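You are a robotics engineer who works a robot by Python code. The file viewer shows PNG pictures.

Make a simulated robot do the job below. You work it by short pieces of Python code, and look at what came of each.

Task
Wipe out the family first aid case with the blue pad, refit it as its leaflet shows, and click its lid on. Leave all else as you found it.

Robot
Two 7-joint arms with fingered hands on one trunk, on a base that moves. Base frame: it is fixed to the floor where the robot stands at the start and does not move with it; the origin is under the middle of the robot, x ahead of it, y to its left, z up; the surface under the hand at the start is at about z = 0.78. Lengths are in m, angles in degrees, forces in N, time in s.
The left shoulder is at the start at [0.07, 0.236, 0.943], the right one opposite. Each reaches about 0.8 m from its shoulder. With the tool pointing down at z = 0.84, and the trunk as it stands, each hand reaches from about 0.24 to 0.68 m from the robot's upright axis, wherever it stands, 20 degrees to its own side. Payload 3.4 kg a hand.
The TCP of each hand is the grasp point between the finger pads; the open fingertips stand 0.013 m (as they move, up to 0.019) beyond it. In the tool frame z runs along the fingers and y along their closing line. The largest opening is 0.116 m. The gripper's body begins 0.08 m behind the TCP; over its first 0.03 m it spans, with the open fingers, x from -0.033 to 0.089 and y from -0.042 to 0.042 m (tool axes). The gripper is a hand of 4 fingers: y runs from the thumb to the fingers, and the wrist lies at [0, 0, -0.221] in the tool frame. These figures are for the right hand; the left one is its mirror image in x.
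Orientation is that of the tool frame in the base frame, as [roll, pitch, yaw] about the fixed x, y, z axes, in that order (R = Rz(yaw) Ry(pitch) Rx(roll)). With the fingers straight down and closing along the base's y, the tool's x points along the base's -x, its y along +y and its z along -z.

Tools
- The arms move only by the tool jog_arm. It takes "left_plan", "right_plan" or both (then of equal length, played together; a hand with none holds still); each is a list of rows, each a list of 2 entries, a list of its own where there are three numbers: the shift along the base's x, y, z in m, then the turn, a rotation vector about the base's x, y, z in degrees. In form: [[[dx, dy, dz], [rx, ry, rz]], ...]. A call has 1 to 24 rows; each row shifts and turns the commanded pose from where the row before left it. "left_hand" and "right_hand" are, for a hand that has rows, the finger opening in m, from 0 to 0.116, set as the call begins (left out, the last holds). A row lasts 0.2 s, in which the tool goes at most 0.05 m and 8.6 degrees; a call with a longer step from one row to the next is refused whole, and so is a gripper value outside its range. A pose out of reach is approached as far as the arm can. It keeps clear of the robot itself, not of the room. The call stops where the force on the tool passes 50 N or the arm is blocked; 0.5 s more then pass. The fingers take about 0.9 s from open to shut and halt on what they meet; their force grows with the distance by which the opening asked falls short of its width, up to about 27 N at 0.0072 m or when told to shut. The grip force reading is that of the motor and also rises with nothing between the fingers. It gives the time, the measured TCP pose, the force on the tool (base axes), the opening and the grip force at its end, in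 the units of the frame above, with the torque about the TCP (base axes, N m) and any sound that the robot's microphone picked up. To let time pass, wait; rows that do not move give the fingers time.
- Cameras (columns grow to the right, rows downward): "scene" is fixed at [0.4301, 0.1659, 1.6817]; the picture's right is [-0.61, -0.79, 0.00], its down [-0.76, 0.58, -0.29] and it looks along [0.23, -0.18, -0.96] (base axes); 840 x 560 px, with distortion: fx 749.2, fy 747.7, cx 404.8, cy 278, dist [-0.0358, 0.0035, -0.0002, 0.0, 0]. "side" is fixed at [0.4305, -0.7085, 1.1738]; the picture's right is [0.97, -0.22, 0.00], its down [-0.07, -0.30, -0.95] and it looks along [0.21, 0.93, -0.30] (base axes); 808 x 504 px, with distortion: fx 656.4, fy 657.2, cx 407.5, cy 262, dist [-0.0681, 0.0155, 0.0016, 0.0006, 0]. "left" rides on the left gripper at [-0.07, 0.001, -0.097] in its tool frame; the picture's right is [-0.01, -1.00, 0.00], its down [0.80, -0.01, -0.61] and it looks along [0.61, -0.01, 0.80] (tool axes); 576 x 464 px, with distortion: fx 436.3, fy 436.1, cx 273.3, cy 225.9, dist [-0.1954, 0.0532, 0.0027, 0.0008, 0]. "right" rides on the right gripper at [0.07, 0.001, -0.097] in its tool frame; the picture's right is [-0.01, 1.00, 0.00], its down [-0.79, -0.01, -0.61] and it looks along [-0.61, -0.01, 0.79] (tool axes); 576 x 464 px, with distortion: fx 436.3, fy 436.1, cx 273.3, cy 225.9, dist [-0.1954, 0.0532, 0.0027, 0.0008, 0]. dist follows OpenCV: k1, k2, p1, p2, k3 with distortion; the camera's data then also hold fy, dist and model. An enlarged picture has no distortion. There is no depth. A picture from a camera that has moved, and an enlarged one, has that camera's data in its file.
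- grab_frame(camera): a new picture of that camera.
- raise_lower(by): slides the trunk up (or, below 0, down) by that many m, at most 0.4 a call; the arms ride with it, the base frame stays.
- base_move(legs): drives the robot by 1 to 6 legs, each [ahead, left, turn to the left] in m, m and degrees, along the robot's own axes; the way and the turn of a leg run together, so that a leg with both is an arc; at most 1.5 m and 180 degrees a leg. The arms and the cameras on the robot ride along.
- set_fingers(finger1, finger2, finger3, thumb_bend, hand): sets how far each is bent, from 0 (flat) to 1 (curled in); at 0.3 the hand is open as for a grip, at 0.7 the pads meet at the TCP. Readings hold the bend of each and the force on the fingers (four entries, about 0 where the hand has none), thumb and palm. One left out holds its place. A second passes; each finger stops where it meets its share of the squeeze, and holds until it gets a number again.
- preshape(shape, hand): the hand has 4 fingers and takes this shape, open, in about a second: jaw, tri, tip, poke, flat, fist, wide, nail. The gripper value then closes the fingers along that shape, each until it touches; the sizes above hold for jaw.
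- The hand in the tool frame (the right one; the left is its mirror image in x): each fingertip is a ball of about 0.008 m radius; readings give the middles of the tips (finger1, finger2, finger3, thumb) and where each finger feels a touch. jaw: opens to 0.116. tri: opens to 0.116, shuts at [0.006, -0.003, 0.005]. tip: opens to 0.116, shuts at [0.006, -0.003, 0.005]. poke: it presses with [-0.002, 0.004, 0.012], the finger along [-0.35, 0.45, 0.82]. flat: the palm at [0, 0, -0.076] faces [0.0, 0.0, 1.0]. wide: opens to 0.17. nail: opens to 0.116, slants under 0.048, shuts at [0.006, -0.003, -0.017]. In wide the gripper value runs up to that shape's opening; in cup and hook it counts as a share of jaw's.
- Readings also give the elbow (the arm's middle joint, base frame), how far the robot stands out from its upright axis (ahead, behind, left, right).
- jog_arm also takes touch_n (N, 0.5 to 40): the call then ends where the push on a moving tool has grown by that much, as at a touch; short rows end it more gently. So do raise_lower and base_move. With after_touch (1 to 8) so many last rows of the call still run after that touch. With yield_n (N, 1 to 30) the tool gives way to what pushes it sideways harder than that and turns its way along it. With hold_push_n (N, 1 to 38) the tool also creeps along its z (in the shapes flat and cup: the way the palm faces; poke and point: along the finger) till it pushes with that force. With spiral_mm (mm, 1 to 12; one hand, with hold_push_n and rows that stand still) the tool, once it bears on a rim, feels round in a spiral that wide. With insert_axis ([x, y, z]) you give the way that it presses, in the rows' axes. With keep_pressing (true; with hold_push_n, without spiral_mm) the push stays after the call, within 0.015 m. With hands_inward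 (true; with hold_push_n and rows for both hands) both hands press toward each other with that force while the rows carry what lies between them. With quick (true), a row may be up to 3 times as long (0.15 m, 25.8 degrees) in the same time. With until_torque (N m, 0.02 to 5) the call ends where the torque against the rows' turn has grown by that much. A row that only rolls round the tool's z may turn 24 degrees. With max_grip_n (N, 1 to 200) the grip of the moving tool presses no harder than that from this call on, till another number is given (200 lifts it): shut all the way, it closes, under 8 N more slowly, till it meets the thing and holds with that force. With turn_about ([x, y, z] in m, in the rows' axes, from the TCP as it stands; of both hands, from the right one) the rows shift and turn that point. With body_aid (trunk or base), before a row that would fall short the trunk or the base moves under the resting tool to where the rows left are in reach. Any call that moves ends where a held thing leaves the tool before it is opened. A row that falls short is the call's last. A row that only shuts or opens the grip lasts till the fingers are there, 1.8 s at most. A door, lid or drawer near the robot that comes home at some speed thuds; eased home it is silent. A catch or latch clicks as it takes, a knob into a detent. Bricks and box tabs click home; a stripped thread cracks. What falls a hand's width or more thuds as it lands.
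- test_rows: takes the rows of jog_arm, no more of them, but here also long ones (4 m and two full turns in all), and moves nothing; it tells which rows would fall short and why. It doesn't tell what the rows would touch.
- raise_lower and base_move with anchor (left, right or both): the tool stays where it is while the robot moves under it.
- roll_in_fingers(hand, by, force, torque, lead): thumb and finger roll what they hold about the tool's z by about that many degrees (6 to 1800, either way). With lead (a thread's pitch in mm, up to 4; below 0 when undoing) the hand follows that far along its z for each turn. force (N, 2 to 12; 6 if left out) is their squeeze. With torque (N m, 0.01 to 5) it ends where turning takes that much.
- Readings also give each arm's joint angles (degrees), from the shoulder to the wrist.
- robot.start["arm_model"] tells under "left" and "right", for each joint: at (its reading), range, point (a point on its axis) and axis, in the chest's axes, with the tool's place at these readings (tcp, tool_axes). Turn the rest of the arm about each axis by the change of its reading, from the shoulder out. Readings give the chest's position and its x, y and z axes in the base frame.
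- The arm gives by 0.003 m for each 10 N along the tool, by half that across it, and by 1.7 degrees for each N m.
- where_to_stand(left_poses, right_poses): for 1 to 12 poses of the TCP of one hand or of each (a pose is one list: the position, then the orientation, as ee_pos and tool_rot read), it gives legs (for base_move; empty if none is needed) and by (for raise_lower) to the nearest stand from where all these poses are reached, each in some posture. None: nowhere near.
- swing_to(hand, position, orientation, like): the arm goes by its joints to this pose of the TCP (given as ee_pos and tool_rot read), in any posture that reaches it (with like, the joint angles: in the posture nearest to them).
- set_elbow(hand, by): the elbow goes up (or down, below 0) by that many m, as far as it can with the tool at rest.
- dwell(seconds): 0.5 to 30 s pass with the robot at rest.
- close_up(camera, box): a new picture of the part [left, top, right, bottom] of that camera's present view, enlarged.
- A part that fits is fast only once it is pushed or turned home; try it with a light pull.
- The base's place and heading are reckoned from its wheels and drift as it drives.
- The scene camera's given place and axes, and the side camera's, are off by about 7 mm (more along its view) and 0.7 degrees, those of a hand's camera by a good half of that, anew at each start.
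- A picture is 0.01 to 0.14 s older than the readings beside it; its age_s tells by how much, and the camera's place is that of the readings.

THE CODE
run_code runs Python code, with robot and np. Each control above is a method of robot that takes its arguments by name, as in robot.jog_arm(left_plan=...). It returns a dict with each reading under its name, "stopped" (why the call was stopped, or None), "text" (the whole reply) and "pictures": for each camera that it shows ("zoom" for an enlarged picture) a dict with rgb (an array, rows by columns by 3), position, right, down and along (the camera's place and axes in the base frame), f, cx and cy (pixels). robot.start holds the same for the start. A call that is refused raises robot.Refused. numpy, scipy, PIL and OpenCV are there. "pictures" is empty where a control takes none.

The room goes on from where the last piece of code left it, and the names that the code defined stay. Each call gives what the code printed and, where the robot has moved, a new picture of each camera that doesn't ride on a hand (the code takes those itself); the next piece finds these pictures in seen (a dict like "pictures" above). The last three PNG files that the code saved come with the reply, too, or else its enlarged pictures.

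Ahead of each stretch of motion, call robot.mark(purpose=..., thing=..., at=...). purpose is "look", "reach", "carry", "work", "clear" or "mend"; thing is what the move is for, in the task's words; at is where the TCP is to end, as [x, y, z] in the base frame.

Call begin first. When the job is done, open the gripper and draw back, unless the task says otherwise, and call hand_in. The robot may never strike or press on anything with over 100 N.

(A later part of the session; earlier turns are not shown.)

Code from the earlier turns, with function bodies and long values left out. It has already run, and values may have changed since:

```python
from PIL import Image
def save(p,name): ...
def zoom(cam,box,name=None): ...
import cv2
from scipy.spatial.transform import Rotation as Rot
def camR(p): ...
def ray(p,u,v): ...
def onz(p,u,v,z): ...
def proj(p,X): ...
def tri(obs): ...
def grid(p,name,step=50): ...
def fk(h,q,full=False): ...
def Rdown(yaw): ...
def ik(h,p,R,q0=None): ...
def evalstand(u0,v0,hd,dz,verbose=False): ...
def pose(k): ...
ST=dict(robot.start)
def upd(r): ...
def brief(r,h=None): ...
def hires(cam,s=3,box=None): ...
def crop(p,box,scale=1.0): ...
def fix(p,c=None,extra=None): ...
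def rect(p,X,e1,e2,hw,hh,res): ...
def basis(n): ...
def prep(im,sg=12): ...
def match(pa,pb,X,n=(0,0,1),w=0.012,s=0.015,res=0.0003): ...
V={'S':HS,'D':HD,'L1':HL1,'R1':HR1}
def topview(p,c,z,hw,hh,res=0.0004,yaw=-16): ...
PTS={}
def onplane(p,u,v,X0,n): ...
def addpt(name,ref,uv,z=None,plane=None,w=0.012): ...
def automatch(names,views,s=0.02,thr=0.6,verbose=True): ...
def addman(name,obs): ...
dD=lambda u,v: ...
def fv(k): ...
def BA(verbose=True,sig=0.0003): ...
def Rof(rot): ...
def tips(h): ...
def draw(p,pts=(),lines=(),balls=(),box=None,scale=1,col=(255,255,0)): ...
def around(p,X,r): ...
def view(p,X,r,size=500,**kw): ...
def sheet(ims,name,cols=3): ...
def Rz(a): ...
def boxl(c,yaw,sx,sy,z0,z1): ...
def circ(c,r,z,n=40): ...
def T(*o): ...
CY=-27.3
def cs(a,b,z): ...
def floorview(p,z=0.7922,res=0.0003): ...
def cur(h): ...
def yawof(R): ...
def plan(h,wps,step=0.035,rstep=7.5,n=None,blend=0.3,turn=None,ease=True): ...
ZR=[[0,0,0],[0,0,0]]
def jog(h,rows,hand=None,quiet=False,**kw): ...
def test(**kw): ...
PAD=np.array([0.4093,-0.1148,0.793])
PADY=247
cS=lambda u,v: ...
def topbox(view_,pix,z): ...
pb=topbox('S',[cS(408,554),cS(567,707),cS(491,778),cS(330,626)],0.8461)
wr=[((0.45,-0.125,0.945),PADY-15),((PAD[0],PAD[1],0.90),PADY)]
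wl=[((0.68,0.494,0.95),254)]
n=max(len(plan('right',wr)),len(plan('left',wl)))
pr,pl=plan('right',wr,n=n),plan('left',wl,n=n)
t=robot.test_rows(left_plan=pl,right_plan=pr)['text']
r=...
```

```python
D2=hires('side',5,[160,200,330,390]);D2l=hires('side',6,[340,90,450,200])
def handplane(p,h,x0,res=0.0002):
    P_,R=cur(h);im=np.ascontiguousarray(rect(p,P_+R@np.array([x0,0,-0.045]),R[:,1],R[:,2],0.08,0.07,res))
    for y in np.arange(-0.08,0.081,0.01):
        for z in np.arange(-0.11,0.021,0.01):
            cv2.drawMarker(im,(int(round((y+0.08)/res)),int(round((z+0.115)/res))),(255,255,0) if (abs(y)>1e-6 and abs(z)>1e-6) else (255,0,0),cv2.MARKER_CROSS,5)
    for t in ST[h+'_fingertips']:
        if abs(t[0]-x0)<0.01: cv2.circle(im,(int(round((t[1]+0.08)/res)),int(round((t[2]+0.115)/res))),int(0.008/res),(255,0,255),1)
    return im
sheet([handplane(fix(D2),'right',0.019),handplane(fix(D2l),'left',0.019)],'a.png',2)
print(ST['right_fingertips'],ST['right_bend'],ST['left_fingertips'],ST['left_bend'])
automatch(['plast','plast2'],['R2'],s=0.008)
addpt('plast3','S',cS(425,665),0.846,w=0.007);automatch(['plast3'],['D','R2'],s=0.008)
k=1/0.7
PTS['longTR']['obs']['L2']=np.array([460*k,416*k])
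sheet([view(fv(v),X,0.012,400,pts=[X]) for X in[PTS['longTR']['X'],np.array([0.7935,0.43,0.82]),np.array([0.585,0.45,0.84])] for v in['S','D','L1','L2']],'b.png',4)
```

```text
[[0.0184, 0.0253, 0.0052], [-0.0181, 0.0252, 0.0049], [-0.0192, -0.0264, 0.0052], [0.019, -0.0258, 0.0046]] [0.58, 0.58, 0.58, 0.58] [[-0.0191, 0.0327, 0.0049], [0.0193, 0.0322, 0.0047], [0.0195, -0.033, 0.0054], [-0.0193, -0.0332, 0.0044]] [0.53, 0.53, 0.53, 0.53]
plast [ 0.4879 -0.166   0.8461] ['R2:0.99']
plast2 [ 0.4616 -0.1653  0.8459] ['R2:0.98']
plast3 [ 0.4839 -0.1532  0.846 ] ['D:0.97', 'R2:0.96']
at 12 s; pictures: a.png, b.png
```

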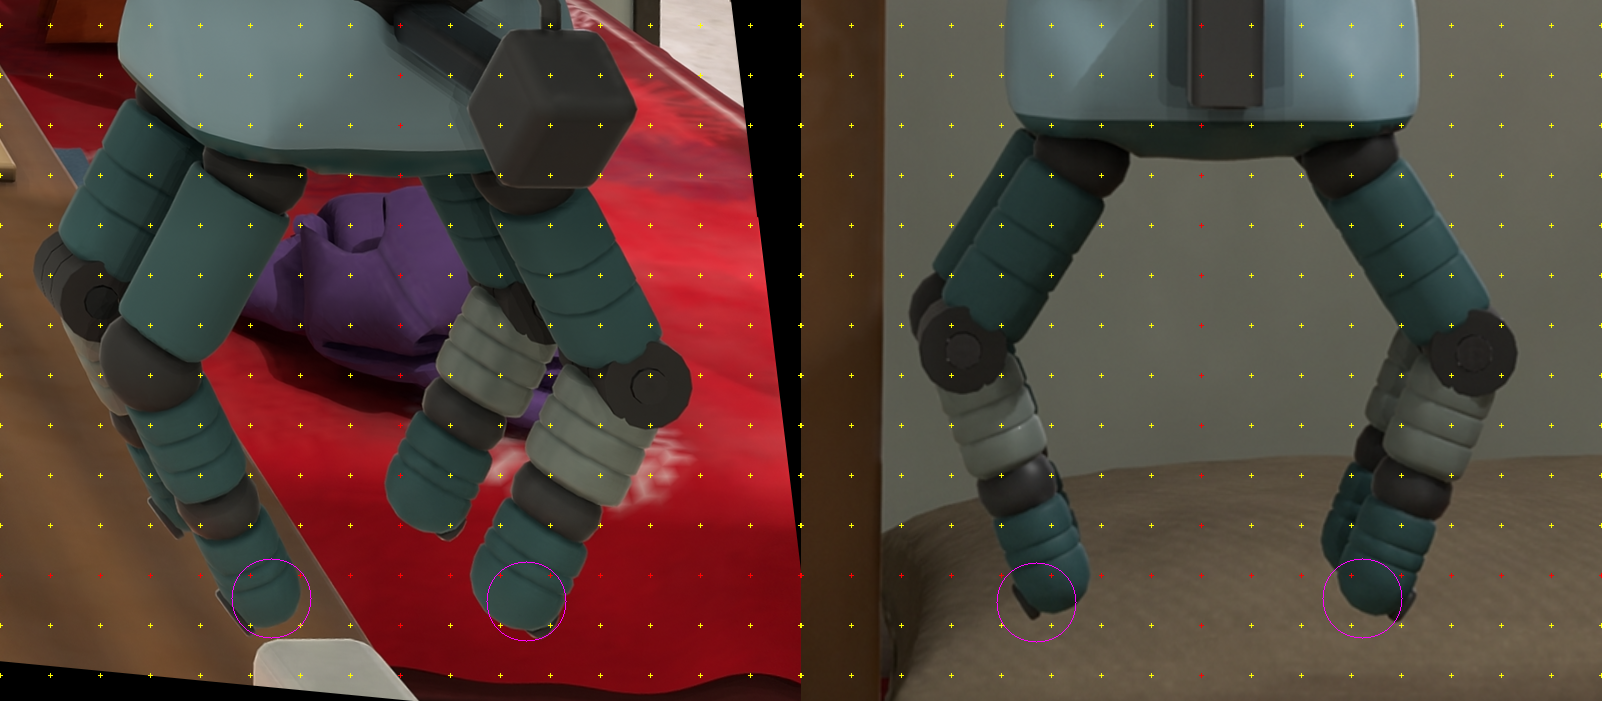

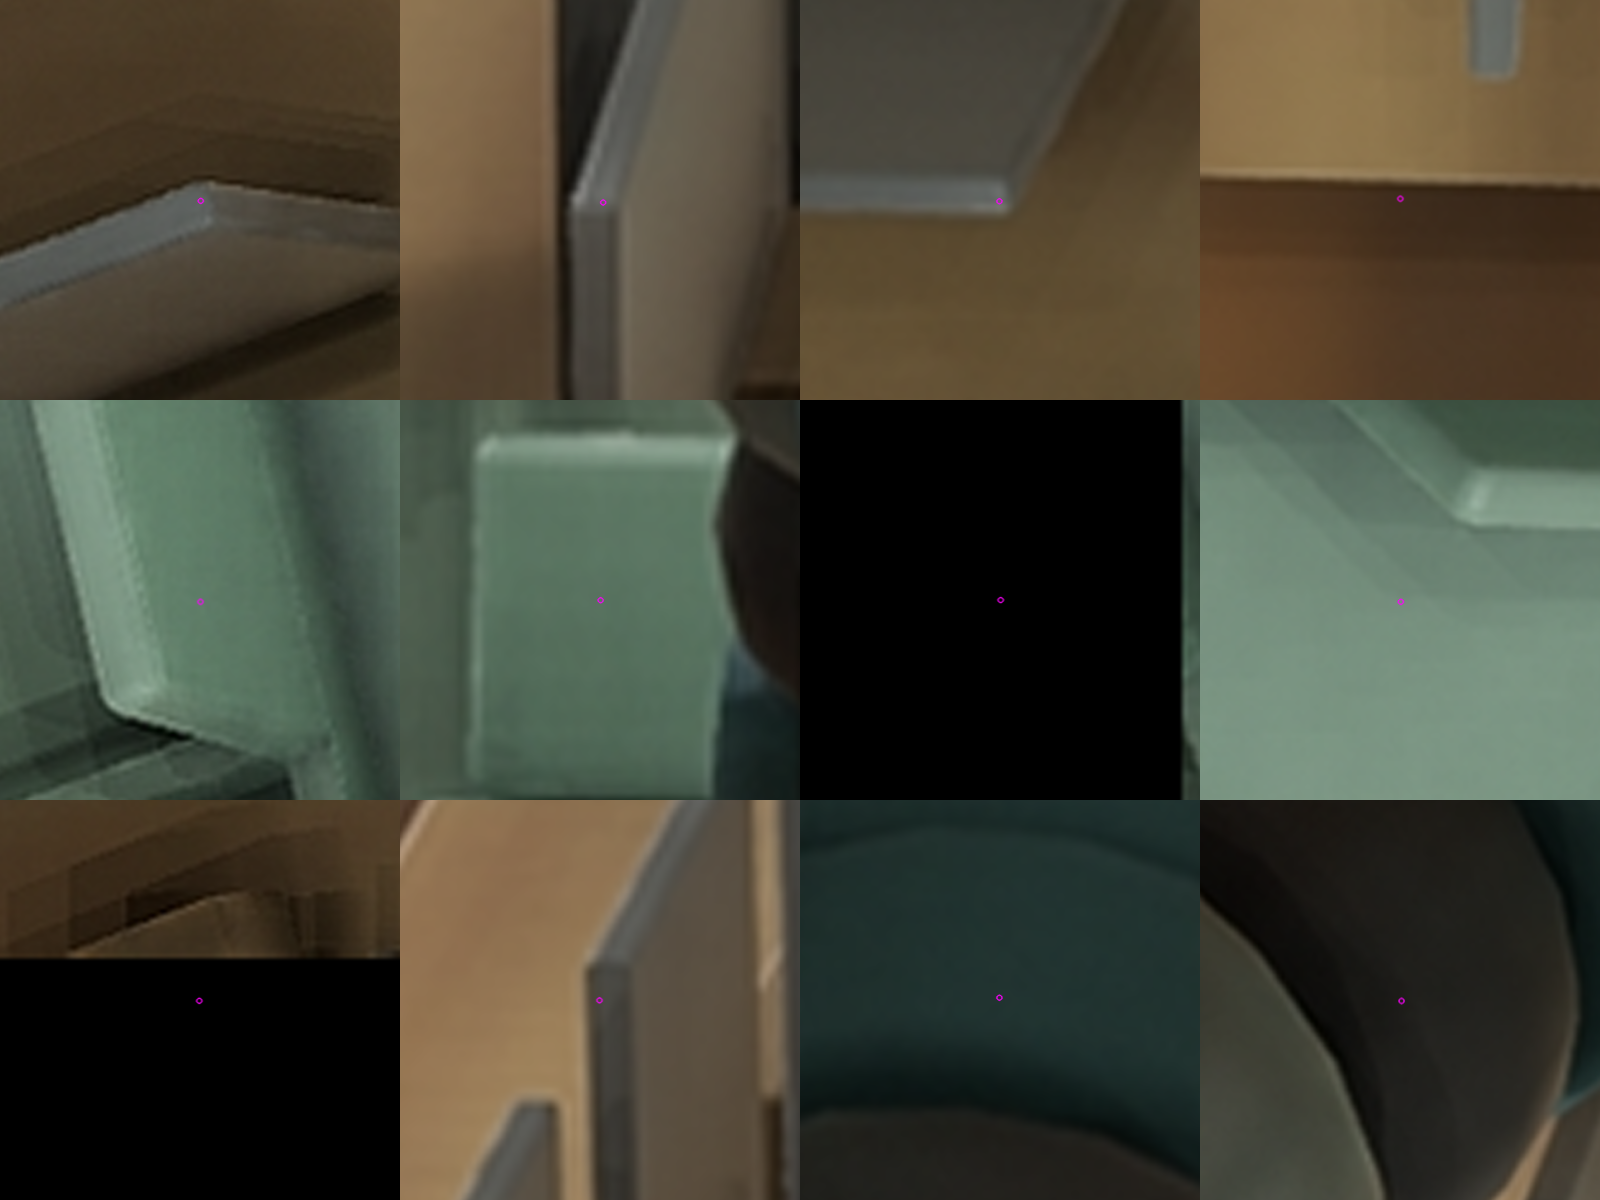

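```python
CELLS=[]
def cell(p,X,r,size):
    uv=proj(p,X);k=size/2/(r*p['f']/((np.array(X)-p['position'])@p['along']))
    M=np.array([[k,0,size/2-k*uv[0]],[0,k,size/2-k*uv[1]]])
    q=dict(p);q['rgb']=cv2.warpAffine(np.asarray(p['rgb']),M,(size,size),flags=cv2.INTER_CUBIC);q['f']=p['f']*k;q['cx']=k*p['cx']+M[0,2];q['cy']=k*p['cy']+M[1,2]
    return q,M
def stretch(im,lo=1,hi=99.5):
    a,b=np.percentile(im[im.sum(2)>0],[lo,hi]) if im.sum()>0 else (0,255);return ((im.astype(float)-a)/(b-a+1e-6)*235+10).clip(0,255).astype(np.uint8)
def picksheet(items,name,cols=4,size=400,r=0.012,lines=(),enh=True):
    global CELLS,PCOLS,PSIZE
    CELLS=[];PCOLS=cols;PSIZE=size;ims=[]
    for nme,X,k in items:
        q,M=cell(fv(k),X,r,size)
        if enh:q['rgb']=stretch(q['rgb'])
        im=draw(q,pts=[X],lines=lines);cv2.putText(im,f'{nme} {k}',(4,14),0,0.45,(255,255,0),1);ims.append(im);CELLS.append((nme,k,M,np.array(X)))
    sheet(ims,name,cols)
def pick(*xy):
    for x,y in xy:
        nme,k,M,X=CELLS[int(y//PSIZE)*PCOLS+int(x//PSIZE)]
        uv=(np.array([x%PSIZE,y%PSIZE])-M[:,2])/M[0,0]
        PTS.setdefault(nme,dict(X=X,ref=None,obs={}))['obs'][k]=uv
BA()
Xs={'longTR':PTS['longTR']['X'],'tabF':np.array([0.784,0.432,0.826]),'tabB':np.array([0.823,0.421,0.826]),'FL':cs(-0.057,0.121,0.885)}
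picksheet([(n,X,k) for n,X in Xs.items() for k in['S','D','L1','L2']],'a.png',size=380)
```

```text
scene [ 0.62 -0.25  0.84] [ -2.3   0.5 -14.3] sd [0.27 0.26 0.1 ] [3.9 4.2 3.2]
side [ 0.28  0.22 -0.17] [-4.7 -1.5  1.1] sd [0.24 0.12 0.28] [1.9 4.3 2. ]
left [ 0.12 -0.35 -0.11] [-4.6 -2.1 -3.4] sd [0.27 0.24 0.19] [1.5 2.1 2.5]
right [ 0.2  -0.14 -0.16] [-0.8 -1.8 -2.2] sd [0.29 0.22 0.16] [1.2 1.8 2.3]
S 31 med mm 0.04 [] 
D 25 med mm 0.03 [] 
L1 8 med mm 0.05 [] (array([ 0.01, -0.01, -0.01]), array([-0. , -0.1, -0. ]))
R1 11 med mm 0.05 [] (array([ 0.01, -0.  , -0.01]), array([ 0., -0.,  0.]))
R2 3 med mm 0.04 [] (array([-0., -0., -0.]), array([-0.,  0., -0.]))
L2 1 med mm 0.04 [] (array([-0.01, -0.01,  0.  ]), array([-0.1,  0. , -0. ]))
at 12 s; pictures: a.png
```

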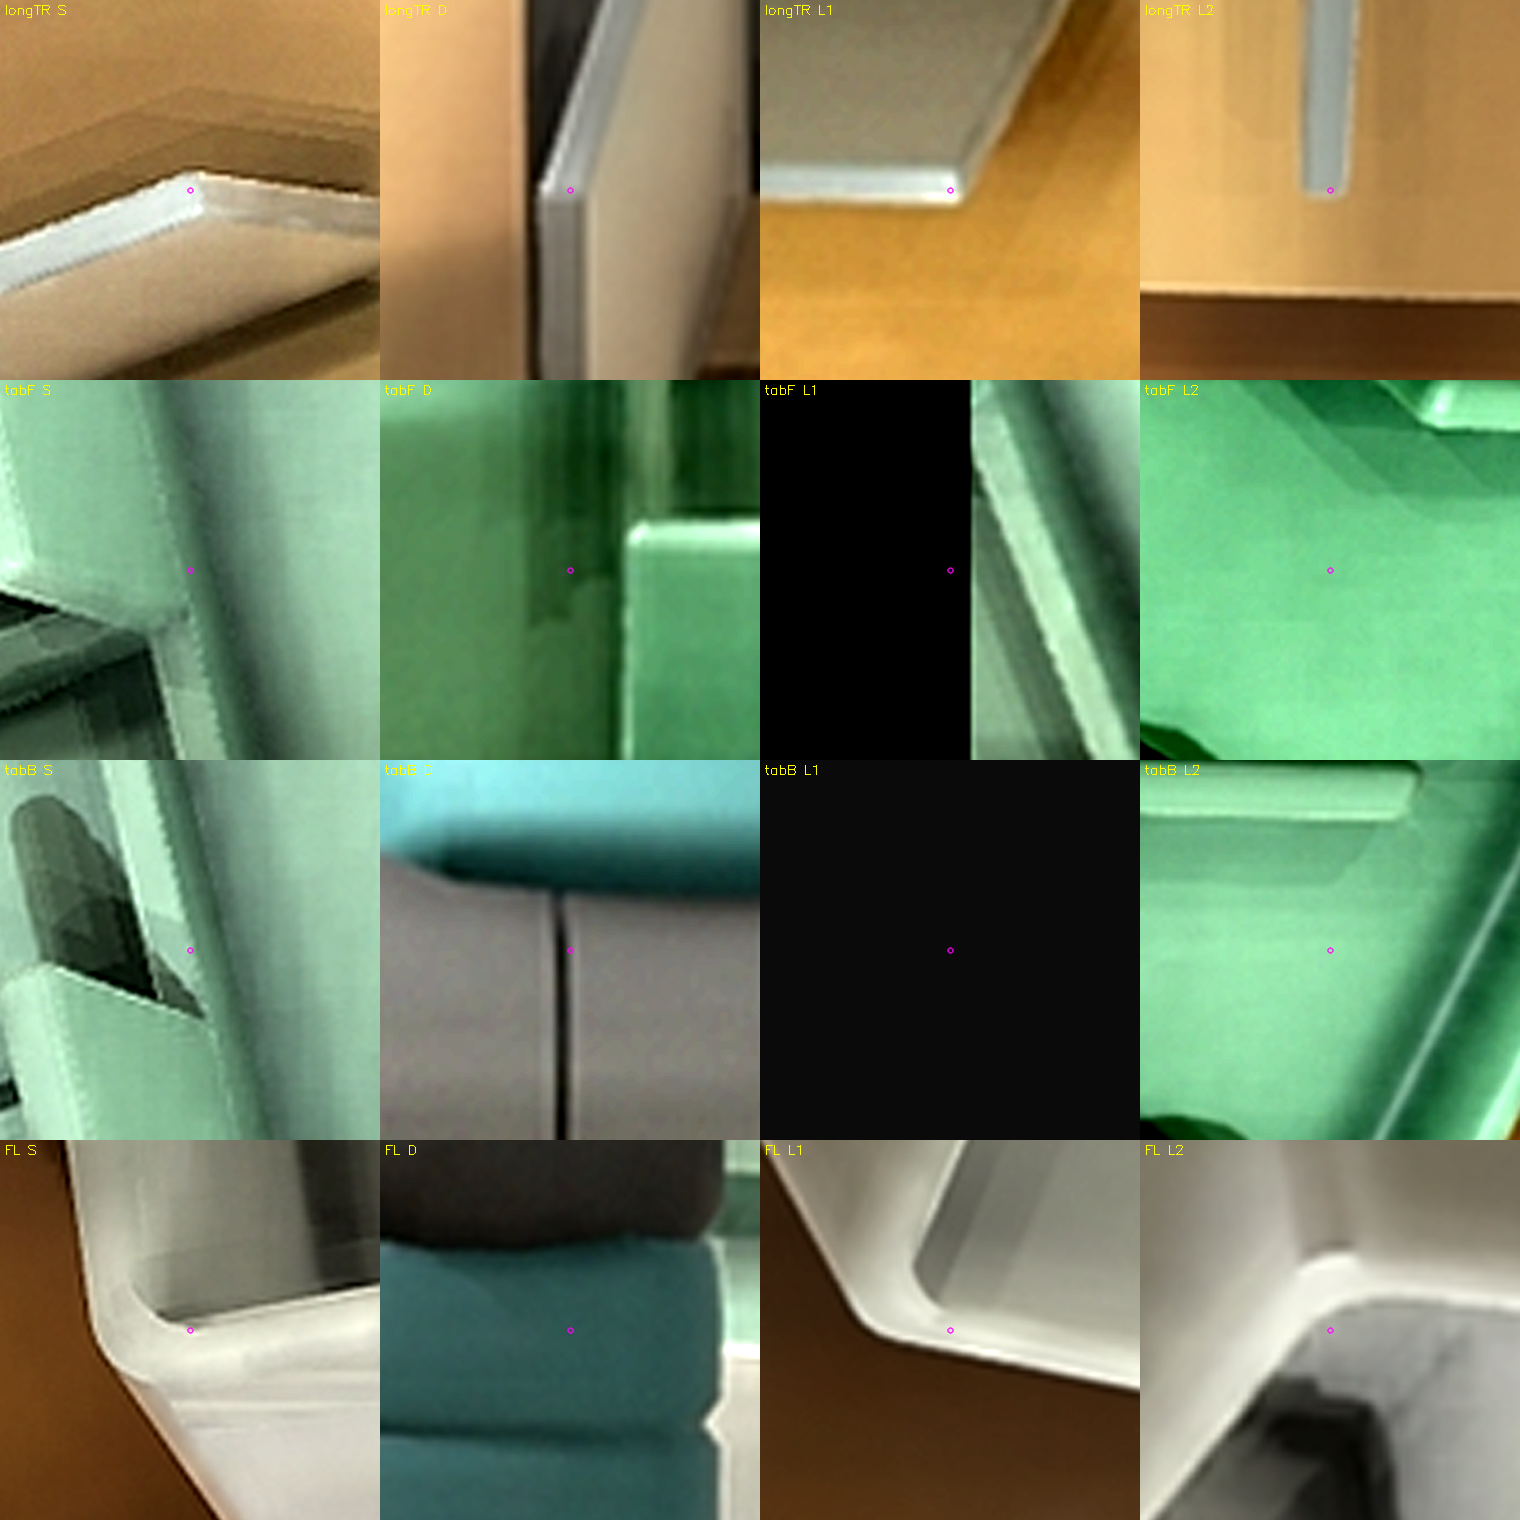

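```python
pick((198,191),(566,194),(958,185),(1326,195),(8,572),(633,535),(1426,410),(28,972),(1416,793),(138,1347),(895,1312),(1333,1278))
BA(False)
nf=-Rz(CY)[:,0]
addpt('cross','S',(1570,1308),plane=(cs(-0.058,0,0.84)+[-0.001,0.003,0.005],nf),w=0.022);automatch(['cross'],['L2'],s=0.012,thr=0.5)
BA()
for n in('oint','white','plast','lidx','stain2','stain0','longTR','s1TR','s1TL','tabF','tabB','FL','cross'):print(n,PTS[n]['X'],PTS[n].get('sd'),list(PTS[n]['obs']))
X,e=T(('S',2518,1485),('D',209,1067));print(X,e)
dz=X[2]-0.8652
L=boxl(X,-23,0.025,0.046,0.817+dz,0.865+dz)+boxl(X,-23,0.032,0.052,0.793+dz,0.815+dz)
sheet([view(fv(k),[*X[:2],0.835],0.05,520,lines=L) for k in['S','D','R2']],'a.png',3)
sheet([handplane(fix(D2),'right',0.028),handplane(fix(D2l),'left',0.028)],'b.png',2)
```

```text
cross [0.6173 0.0578 0.8316] ['L2:0.46']
scene [ 0.57 -0.13  0.82] [ -3.5  -0.5 -13.4] sd [0.25 0.18 0.09] [2.8 3.9 3. ]
side [ 0.18  0.2  -0.02] [-4.2 -3.   1.5] sd [0.15 0.11 0.26] [1.8 3.5 1.8]
left [ 0.09 -0.31 -0.06] [-4.4 -2.3 -3.5] sd [0.15 0.18 0.13] [1.2 1.8 2.3]
right [ 0.22 -0.2  -0.2 ] [-1.  -1.8 -2. ] sd [0.28 0.19 0.15] [1.1 1.8 2.2]
S 34 med mm 0.04 [] 
D 26 med mm 0.03 [] 
L1 9 med mm 0.05 [] (array([ 0.03, -0.01, -0.01]), array([-0. , -0.1,  0.1]))
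R1 11 med mm 0.04 [] (array([ 0.01, -0.  , -0.01]), array([ 0., -0.,  0.]))
R2 3 med mm 0.06 [] (array([-0.  , -0.01, -0.  ]), array([-0.,  0., -0.]))
L2 4 med mm 0.15 [] (array([-0.02, -0.01,  0.01]), array([-0.1,  0.1, -0.1]))
oint [ 0.6065 -0.2381  0.8071] [0.0007 0.0008 0.0028] ['S', 'D', 'R1']
white [ 0.566  -0.1598  0.807 ] [0.0006 0.0007 0.0028] ['S', 'D']
plast [ 0.4857 -0.1665  0.8428] [0.0006 0.0007 0.0028] ['S', 'D', 'R2']
lidx [ 0.7988 -0.2774  0.7934] [0.0012 0.0012 0.0034] ['R1', 'S']
stain2 [0.6643 0.0029 0.7874] [0.0006 0.0007 0.0028] ['S', 'L1', 'R1']
stain0 [0.6742 0.079  0.7876] [0.0007 0.0007 0.0028] ['S', 'L1']
longTR [0.649  0.3875 0.8371] [0.0007 0.0008 0.0027] ['S', 'D', 'L1', 'L2']
s1TR [0.5644 0.3843 0.8372] [0.0008 0.0008 0.0028] ['S', 'D', 'L1']
s1TL [0.5793 0.4342 0.8364] [0.0008 0.0009 0.0028] ['S', 'D']
tabF [0.7909 0.4403 0.8244] [0.001  0.0009 0.0028] ['S', 'D', 'L2']
tabB [0.8286 0.4291 0.8237] [0.0011 0.0009 0.0029] ['S', 'L2']
FL [0.6759 0.164  0.8836] [0.0006 0.0006 0.0027] ['S', 'L1', 'L2']
cross [0.6173 0.0578 0.8316] None ['S']
[ 0.406  -0.1151  0.8624] [0.0007 0.0007]
at 12 s; pictures: a.png, b.png
```

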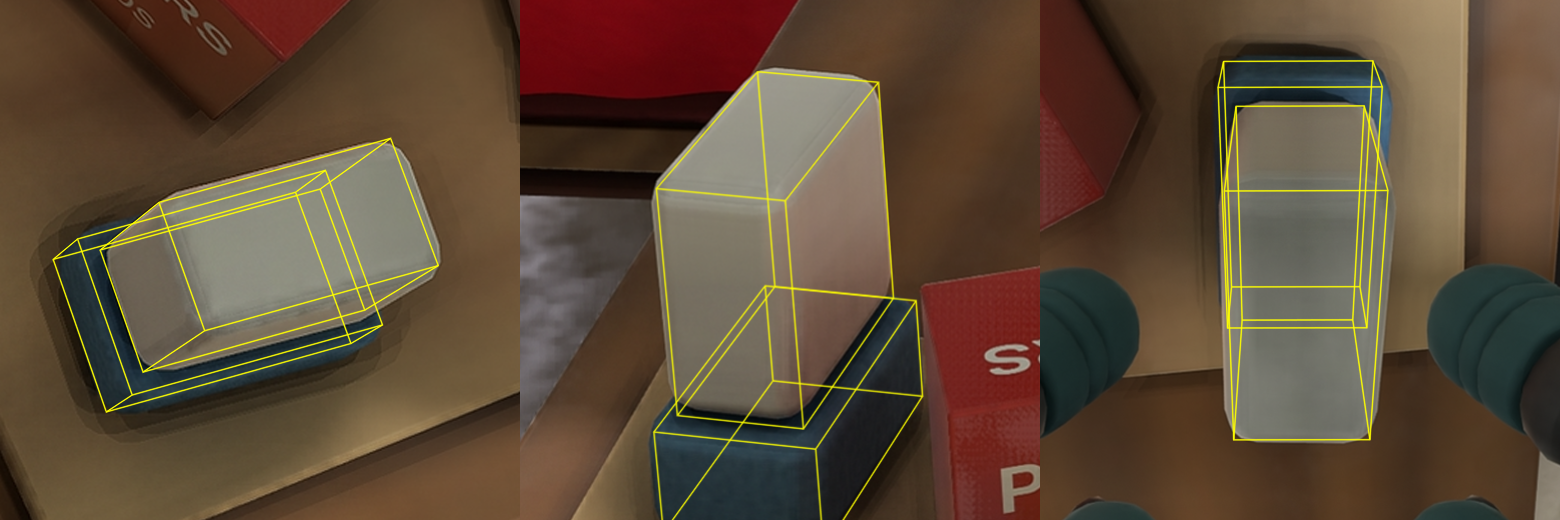

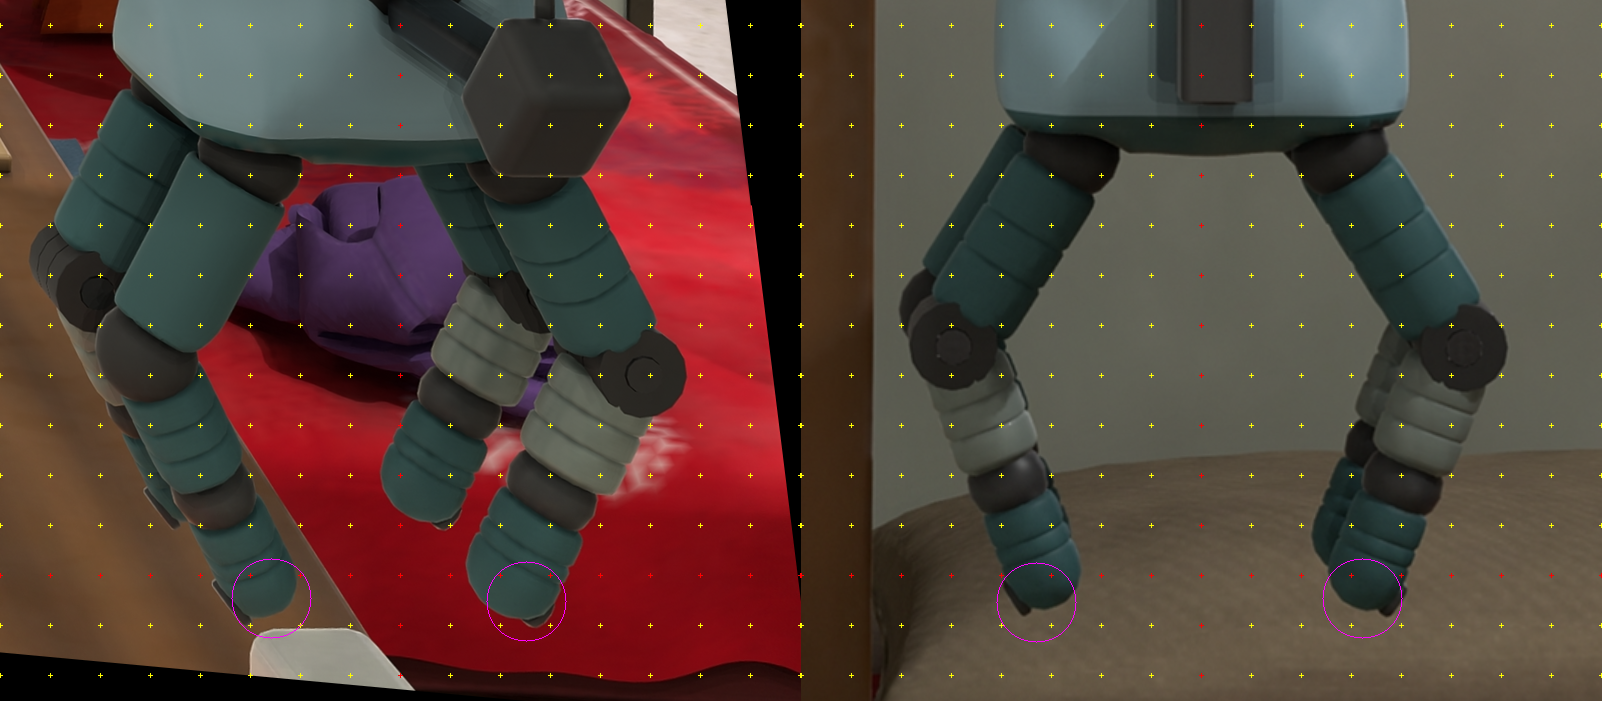

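```python
V['D2']=D2;V['D2l']=D2l
tr,tl=tips('right'),tips('left')
items=[(f'tr{i}',tr[i],k) for k in['R2','D2'] for i in range(4)]+[(f'tl{i}',tl[i],k) for k in['L2','D2l'] for i in range(4)]
picksheet(items,'a.png',size=360,r=0.016)
im=np.array(Image.open('a.png'))
for i in range(16): cv2.circle(im,(i%4*360+180,i//4*360+180),90,(255,0,255),1)
Image.fromarray(im).save('a.png')
```

```text
at 12 s; pictures: a.png
```

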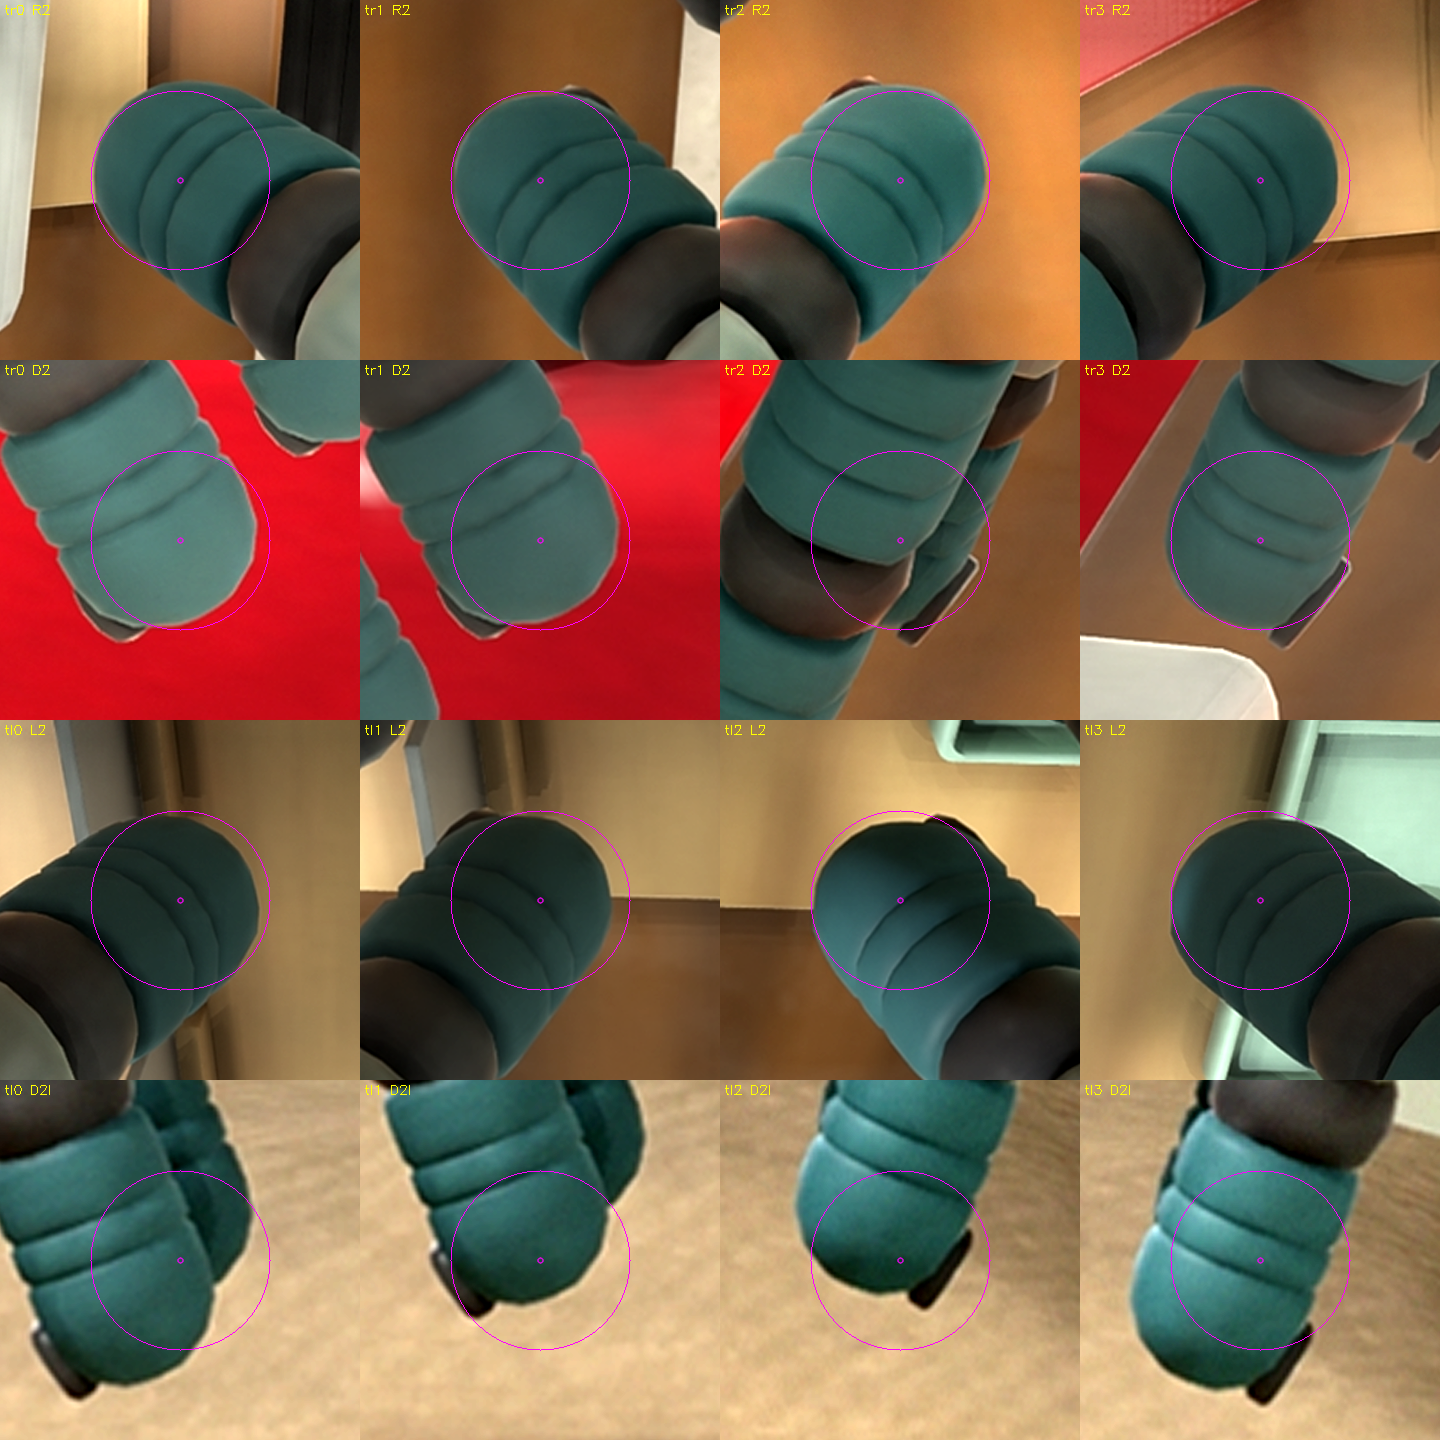

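```python
pick((162,534),(522,534),(1258,540),(522,1222),(885,1212),(184,176),(546,184),(893,178),(1248,180),(168,906),(522,906),(904,910),(1264,910))
for i in range(4):
    for nme,X in((f'tr{i}',tr[i]),(f'tl{i}',tl[i])):
        if nme in PTS: PTS[nme]['known']=(X.copy(),0.0013);PTS[nme]['X']=X.copy()
BA()
for n in('oint','plast','lidx','stain2','stain0','longTR','s1TL','tabF','tabB','FL'):print(n,PTS[n]['X'],PTS[n].get('sd'))
X,e=T(('S',2518,1485),('D',209,1067));print(X,e)
PAD=np.array([X[0]-0.0003,X[1]-0.0003,X[2]-0.072]);print(PAD)
g=np.array([PAD[0],PAD[1],X[2]-0.012])+Rz(-23)@np.array([-0.001,0,0])
r=jog('right',plan('right',[(g,PADY)],step=0.02))
Dp=hires('side',5,[190,330,350,490]);Rp=robot.grab_frame(camera='right')['pictures']['right']
save(Dp,'a.png');save(Rp,'b.png')
```

```text
scene [0.65 0.02 0.84] [ -5.8   1.1 -10.2] sd [0.2  0.13 0.06] [2.1 3.  1.2]
side [0.01 0.23 0.08] [-4.2 -3.6  3.7] sd [0.08 0.08 0.16] [1.3 1.5 1.1]
left [ 0.14 -0.26 -0.01] [-4.2 -3.3 -1.1] sd [0.12 0.13 0.12] [0.8 0.7 0.8]
right [ 0.3  -0.41 -0.3 ] [-0.  -2.1 -0.8] sd [0.23 0.16 0.11] [0.7 0.9 0.9]
S 34 med mm 0.04 [] 
D 26 med mm 0.03 [] 
L1 9 med mm 0.09 [] (array([ 0.07, -0.  ,  0.01]), array([-0. , -0.3, -0. ]))
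R1 11 med mm 0.05 [] (array([0.03, 0.  , 0.01]), array([ 0.1, -0.2,  0.1]))
R2 7 med mm 0.08 [] (array([-0.02, -0.02, -0.03]), array([-0.1,  0.1, -0.1]))
L2 8 med mm 0.06 [] (array([-0.06, -0.01, -0.01]), array([-0. ,  0.2,  0. ]))
D2 3 med mm 0.11 [] 
D2l 2 med mm 0.07 [] 
oint [ 0.6064 -0.2379  0.8062] [0.0006 0.0006 0.001 ]
plast [ 0.4859 -0.1661  0.8418] [0.0005 0.0005 0.0008]
lidx [ 0.7985 -0.2775  0.7921] [0.0011 0.0011 0.0019]
stain2 [0.6644 0.0026 0.7856] [0.0006 0.0005 0.0011]
stain0 [0.6743 0.0786 0.7856] [0.0006 0.0005 0.0012]
longTR [0.6493 0.3867 0.8346] [0.0005 0.0006 0.0007]
s1TL [0.5799 0.4333 0.8338] [0.0006 0.0007 0.0008]
tabF [0.7912 0.4392 0.8214] [0.0006 0.0006 0.0008]
tabB [0.829  0.428  0.8209] [0.0008 0.0007 0.001 ]
FL [0.676  0.1638 0.8813] [0.0005 0.0005 0.0008]
[ 0.4064 -0.1145  0.8614] [0.0007 0.0007]
[ 0.4061 -0.1148  0.7894]
t=13.5 stopped=None
 right: p=[ 0.4039 -0.1156  0.8508] rot=[179.9, 0.0, -113.1] F=[-0.8, 0.1, 0.4] T=[0.03, -0.03, 0.01] gap=0.0352 grip=0.0 q=[74.2, 70.4, -119.1, 134.0, -127.2, 64.2, 80.7]
  ! ["right joints allow a turn about the tool's z of: [90.0, -260.0]"]
at 14 s; pictures: scene, side, a.png, b.png
```

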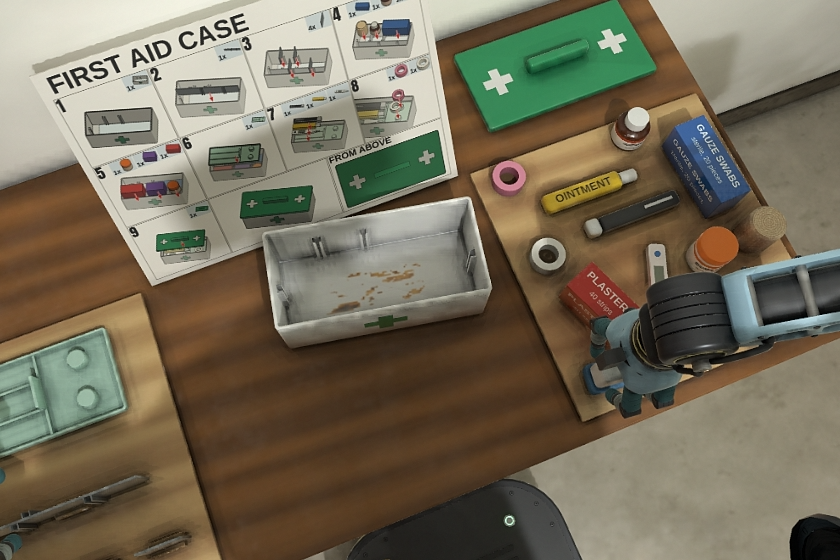

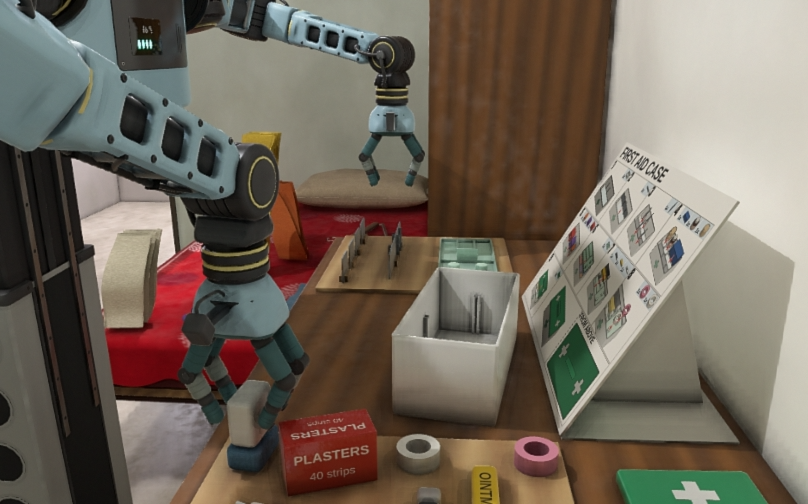

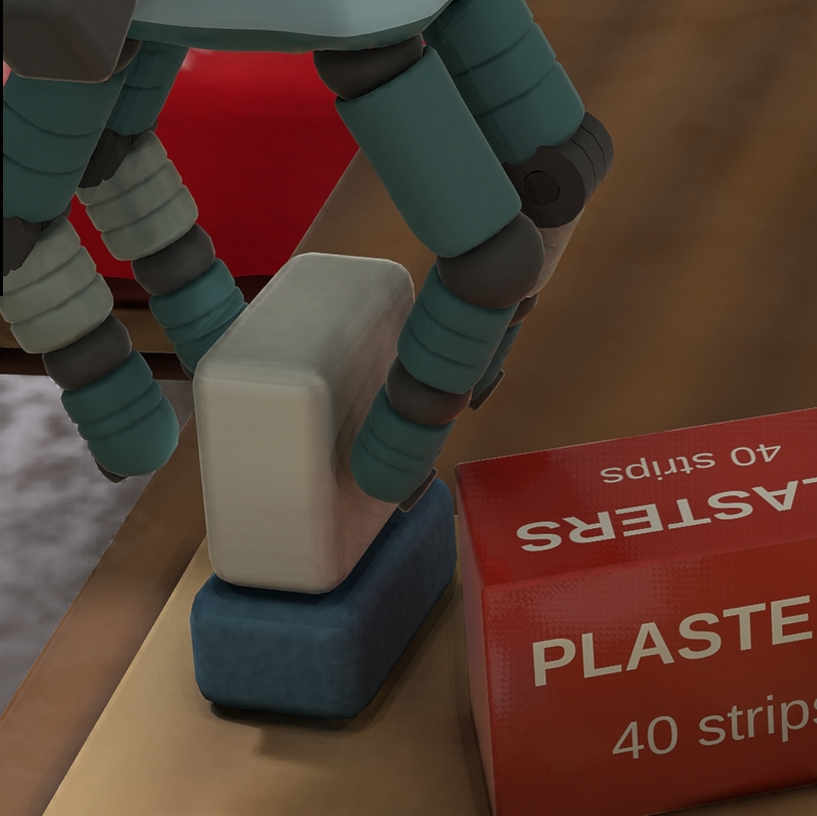

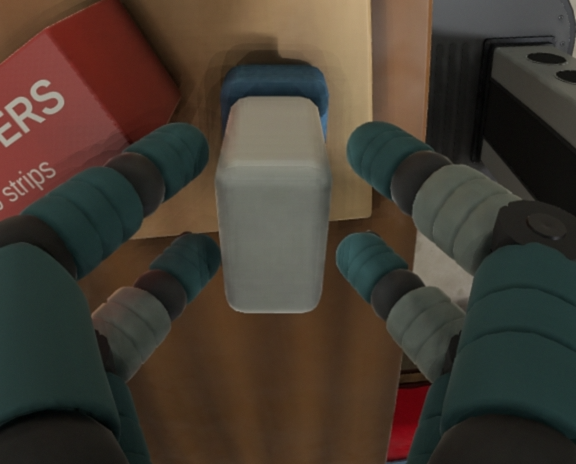

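```python
r=jog('right',[[[0.0012,0.001,-0.003],[0,0,0]],ZR,ZR,ZR],hand=0.0)
print(r['right_fingertips'],r['right_finger forces'])
PADG=cur('right')[0].copy()
# case pose from the present calibration
cor={'BR':T(('S',1903,803),('D',664/.55,484/.55))[0],'FR':T(('S',1997,1178),('D',428/.55,459/.55))[0],'BL':T(('S',1070,950),('D',712/.55,324/.55))[0],'FL':PTS['FL']['X']}
print(cor)
CC=np.array([*((cor['FR']+cor['BL'])/2)[:2],0]);print(CC)
L=boxl(CC,CY,0.116,0.246,0.7805,0.8805)
sheet([view(fv(k),cs(a,b,0.8805),0.02,380,lines=L) for k in ['S'] for a,b in[(0.058,0.123),(0.058,-0.123),(-0.058,0.123),(-0.058,-0.123)]]+[view(fv(k),cs(a,b,z),0.02,380,lines=L) for k,a,b,z in[('D',0.058,0.123,0.8805),('R1',0.058,-0.123,0.8805),('L1',-0.058,0.123,0.8805),('D',-0.058,-0.123,0.7805)]],'a.png',4)
```

```text
t=14.9 stopped=None
 right: p=[ 0.4046 -0.1127  0.8467] rot=[179.9, 0.1, -113.1] F=[0.2, 0.3, 0.0] T=[-0.03, 0.01, 0.0] gap=0.0223 grip=26.9 q=[73.9, 69.7, -119.0, 133.4, -127.4, 64.0, 81.0]
  ! ["right joints allow a turn about the tool's z of: [90.0, -260.0]"]
[[0.0187, 0.0188, 0.0051], [-0.0192, 0.0192, 0.0049], [-0.0191, -0.0176, 0.0037], [0.0193, -0.0176, 0.0039]] [25.9, 24.8, 24.2, 0.0, 26.5, 0.1]
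{'BR': array([ 0.6663, -0.1063,  0.8798]), 'FR': array([ 0.5613, -0.0532,  0.8805]), 'BL': array([0.781 , 0.1122, 0.8802]), 'FL': array([0.676 , 0.1638, 0.8813])}
[0.6712 0.0295 0.    ]
at 15 s; pictures: scene, side, a.png
```

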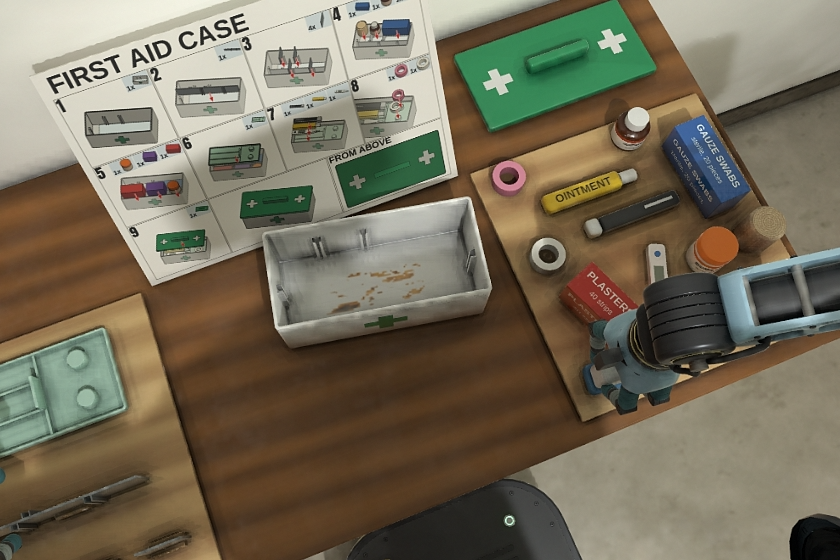

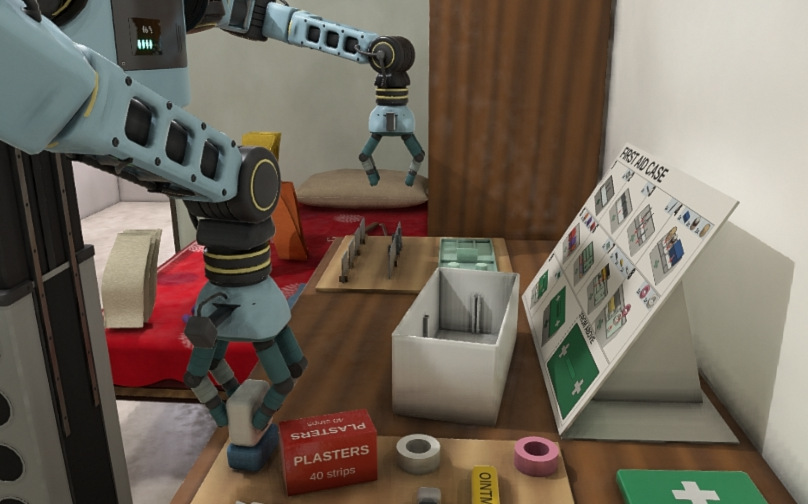

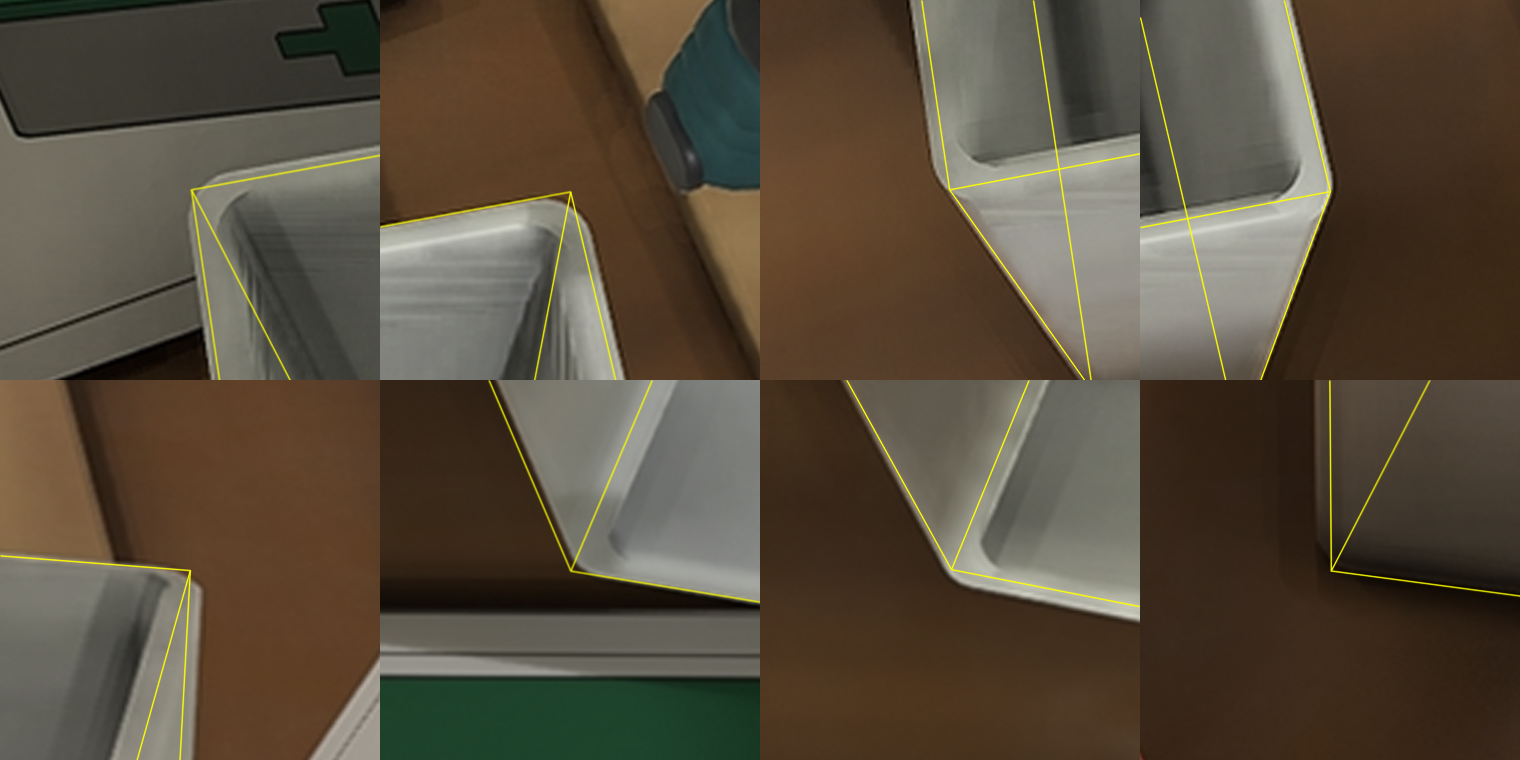

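```python
CC=np.array([0.6712,0.0297,0])
WY=CY+360
robot.mark(purpose='carry',thing='blue pad',at=cs(-0.003,0.05,0.85).round(3).tolist())
p0=cur('right')[0]
rows=plan('right',[(p0+[0.002,0.004,0.04],PADY),((0.50,-0.03,0.965),PADY+35),(cs(-0.003,0.05,0.965),WY),(cs(-0.003,0.05,0.945),WY)],step=0.04)
print(len(rows));test(right_plan=rows+[[[0,0,-0.05],[0,0,0]]]*2)
r=jog('right',rows)
V['R3']=hires('right',2);save(crop(V['R3'],[0,0,1344,1086],0.7),'a.png')
D3=hires('side',4,[380,130,580,380]);save(D3,'b.png')
print(cs(-0.003,0.05,0.945))
```

```text
14
every row is in reach
right fingertips at the last pose, as now bent (base frame): [[0.7, 0.049, 0.84], [0.666, 0.067, 0.84], [0.683, 0.1, 0.841], [0.717, 0.082, 0.841]]
t=18.4 stopped=None
 right: p=[0.6921 0.0753 0.943 ] rot=[-179.9, 0.1, -27.4] F=[-1.1, 0.0, -0.7] T=[-0.05, -0.01, -0.02] gap=0.0231 grip=27.3 q=[85.5, 4.9, -101.2, 69.4, -90.2, 77.4, -13.8]
  ! ["right joints allow a turn about the tool's z of: [180.0, -150.0]"]
[0.6915 0.0755 0.945 ]
at 18 s; pictures: scene, side, a.png, b.png
```

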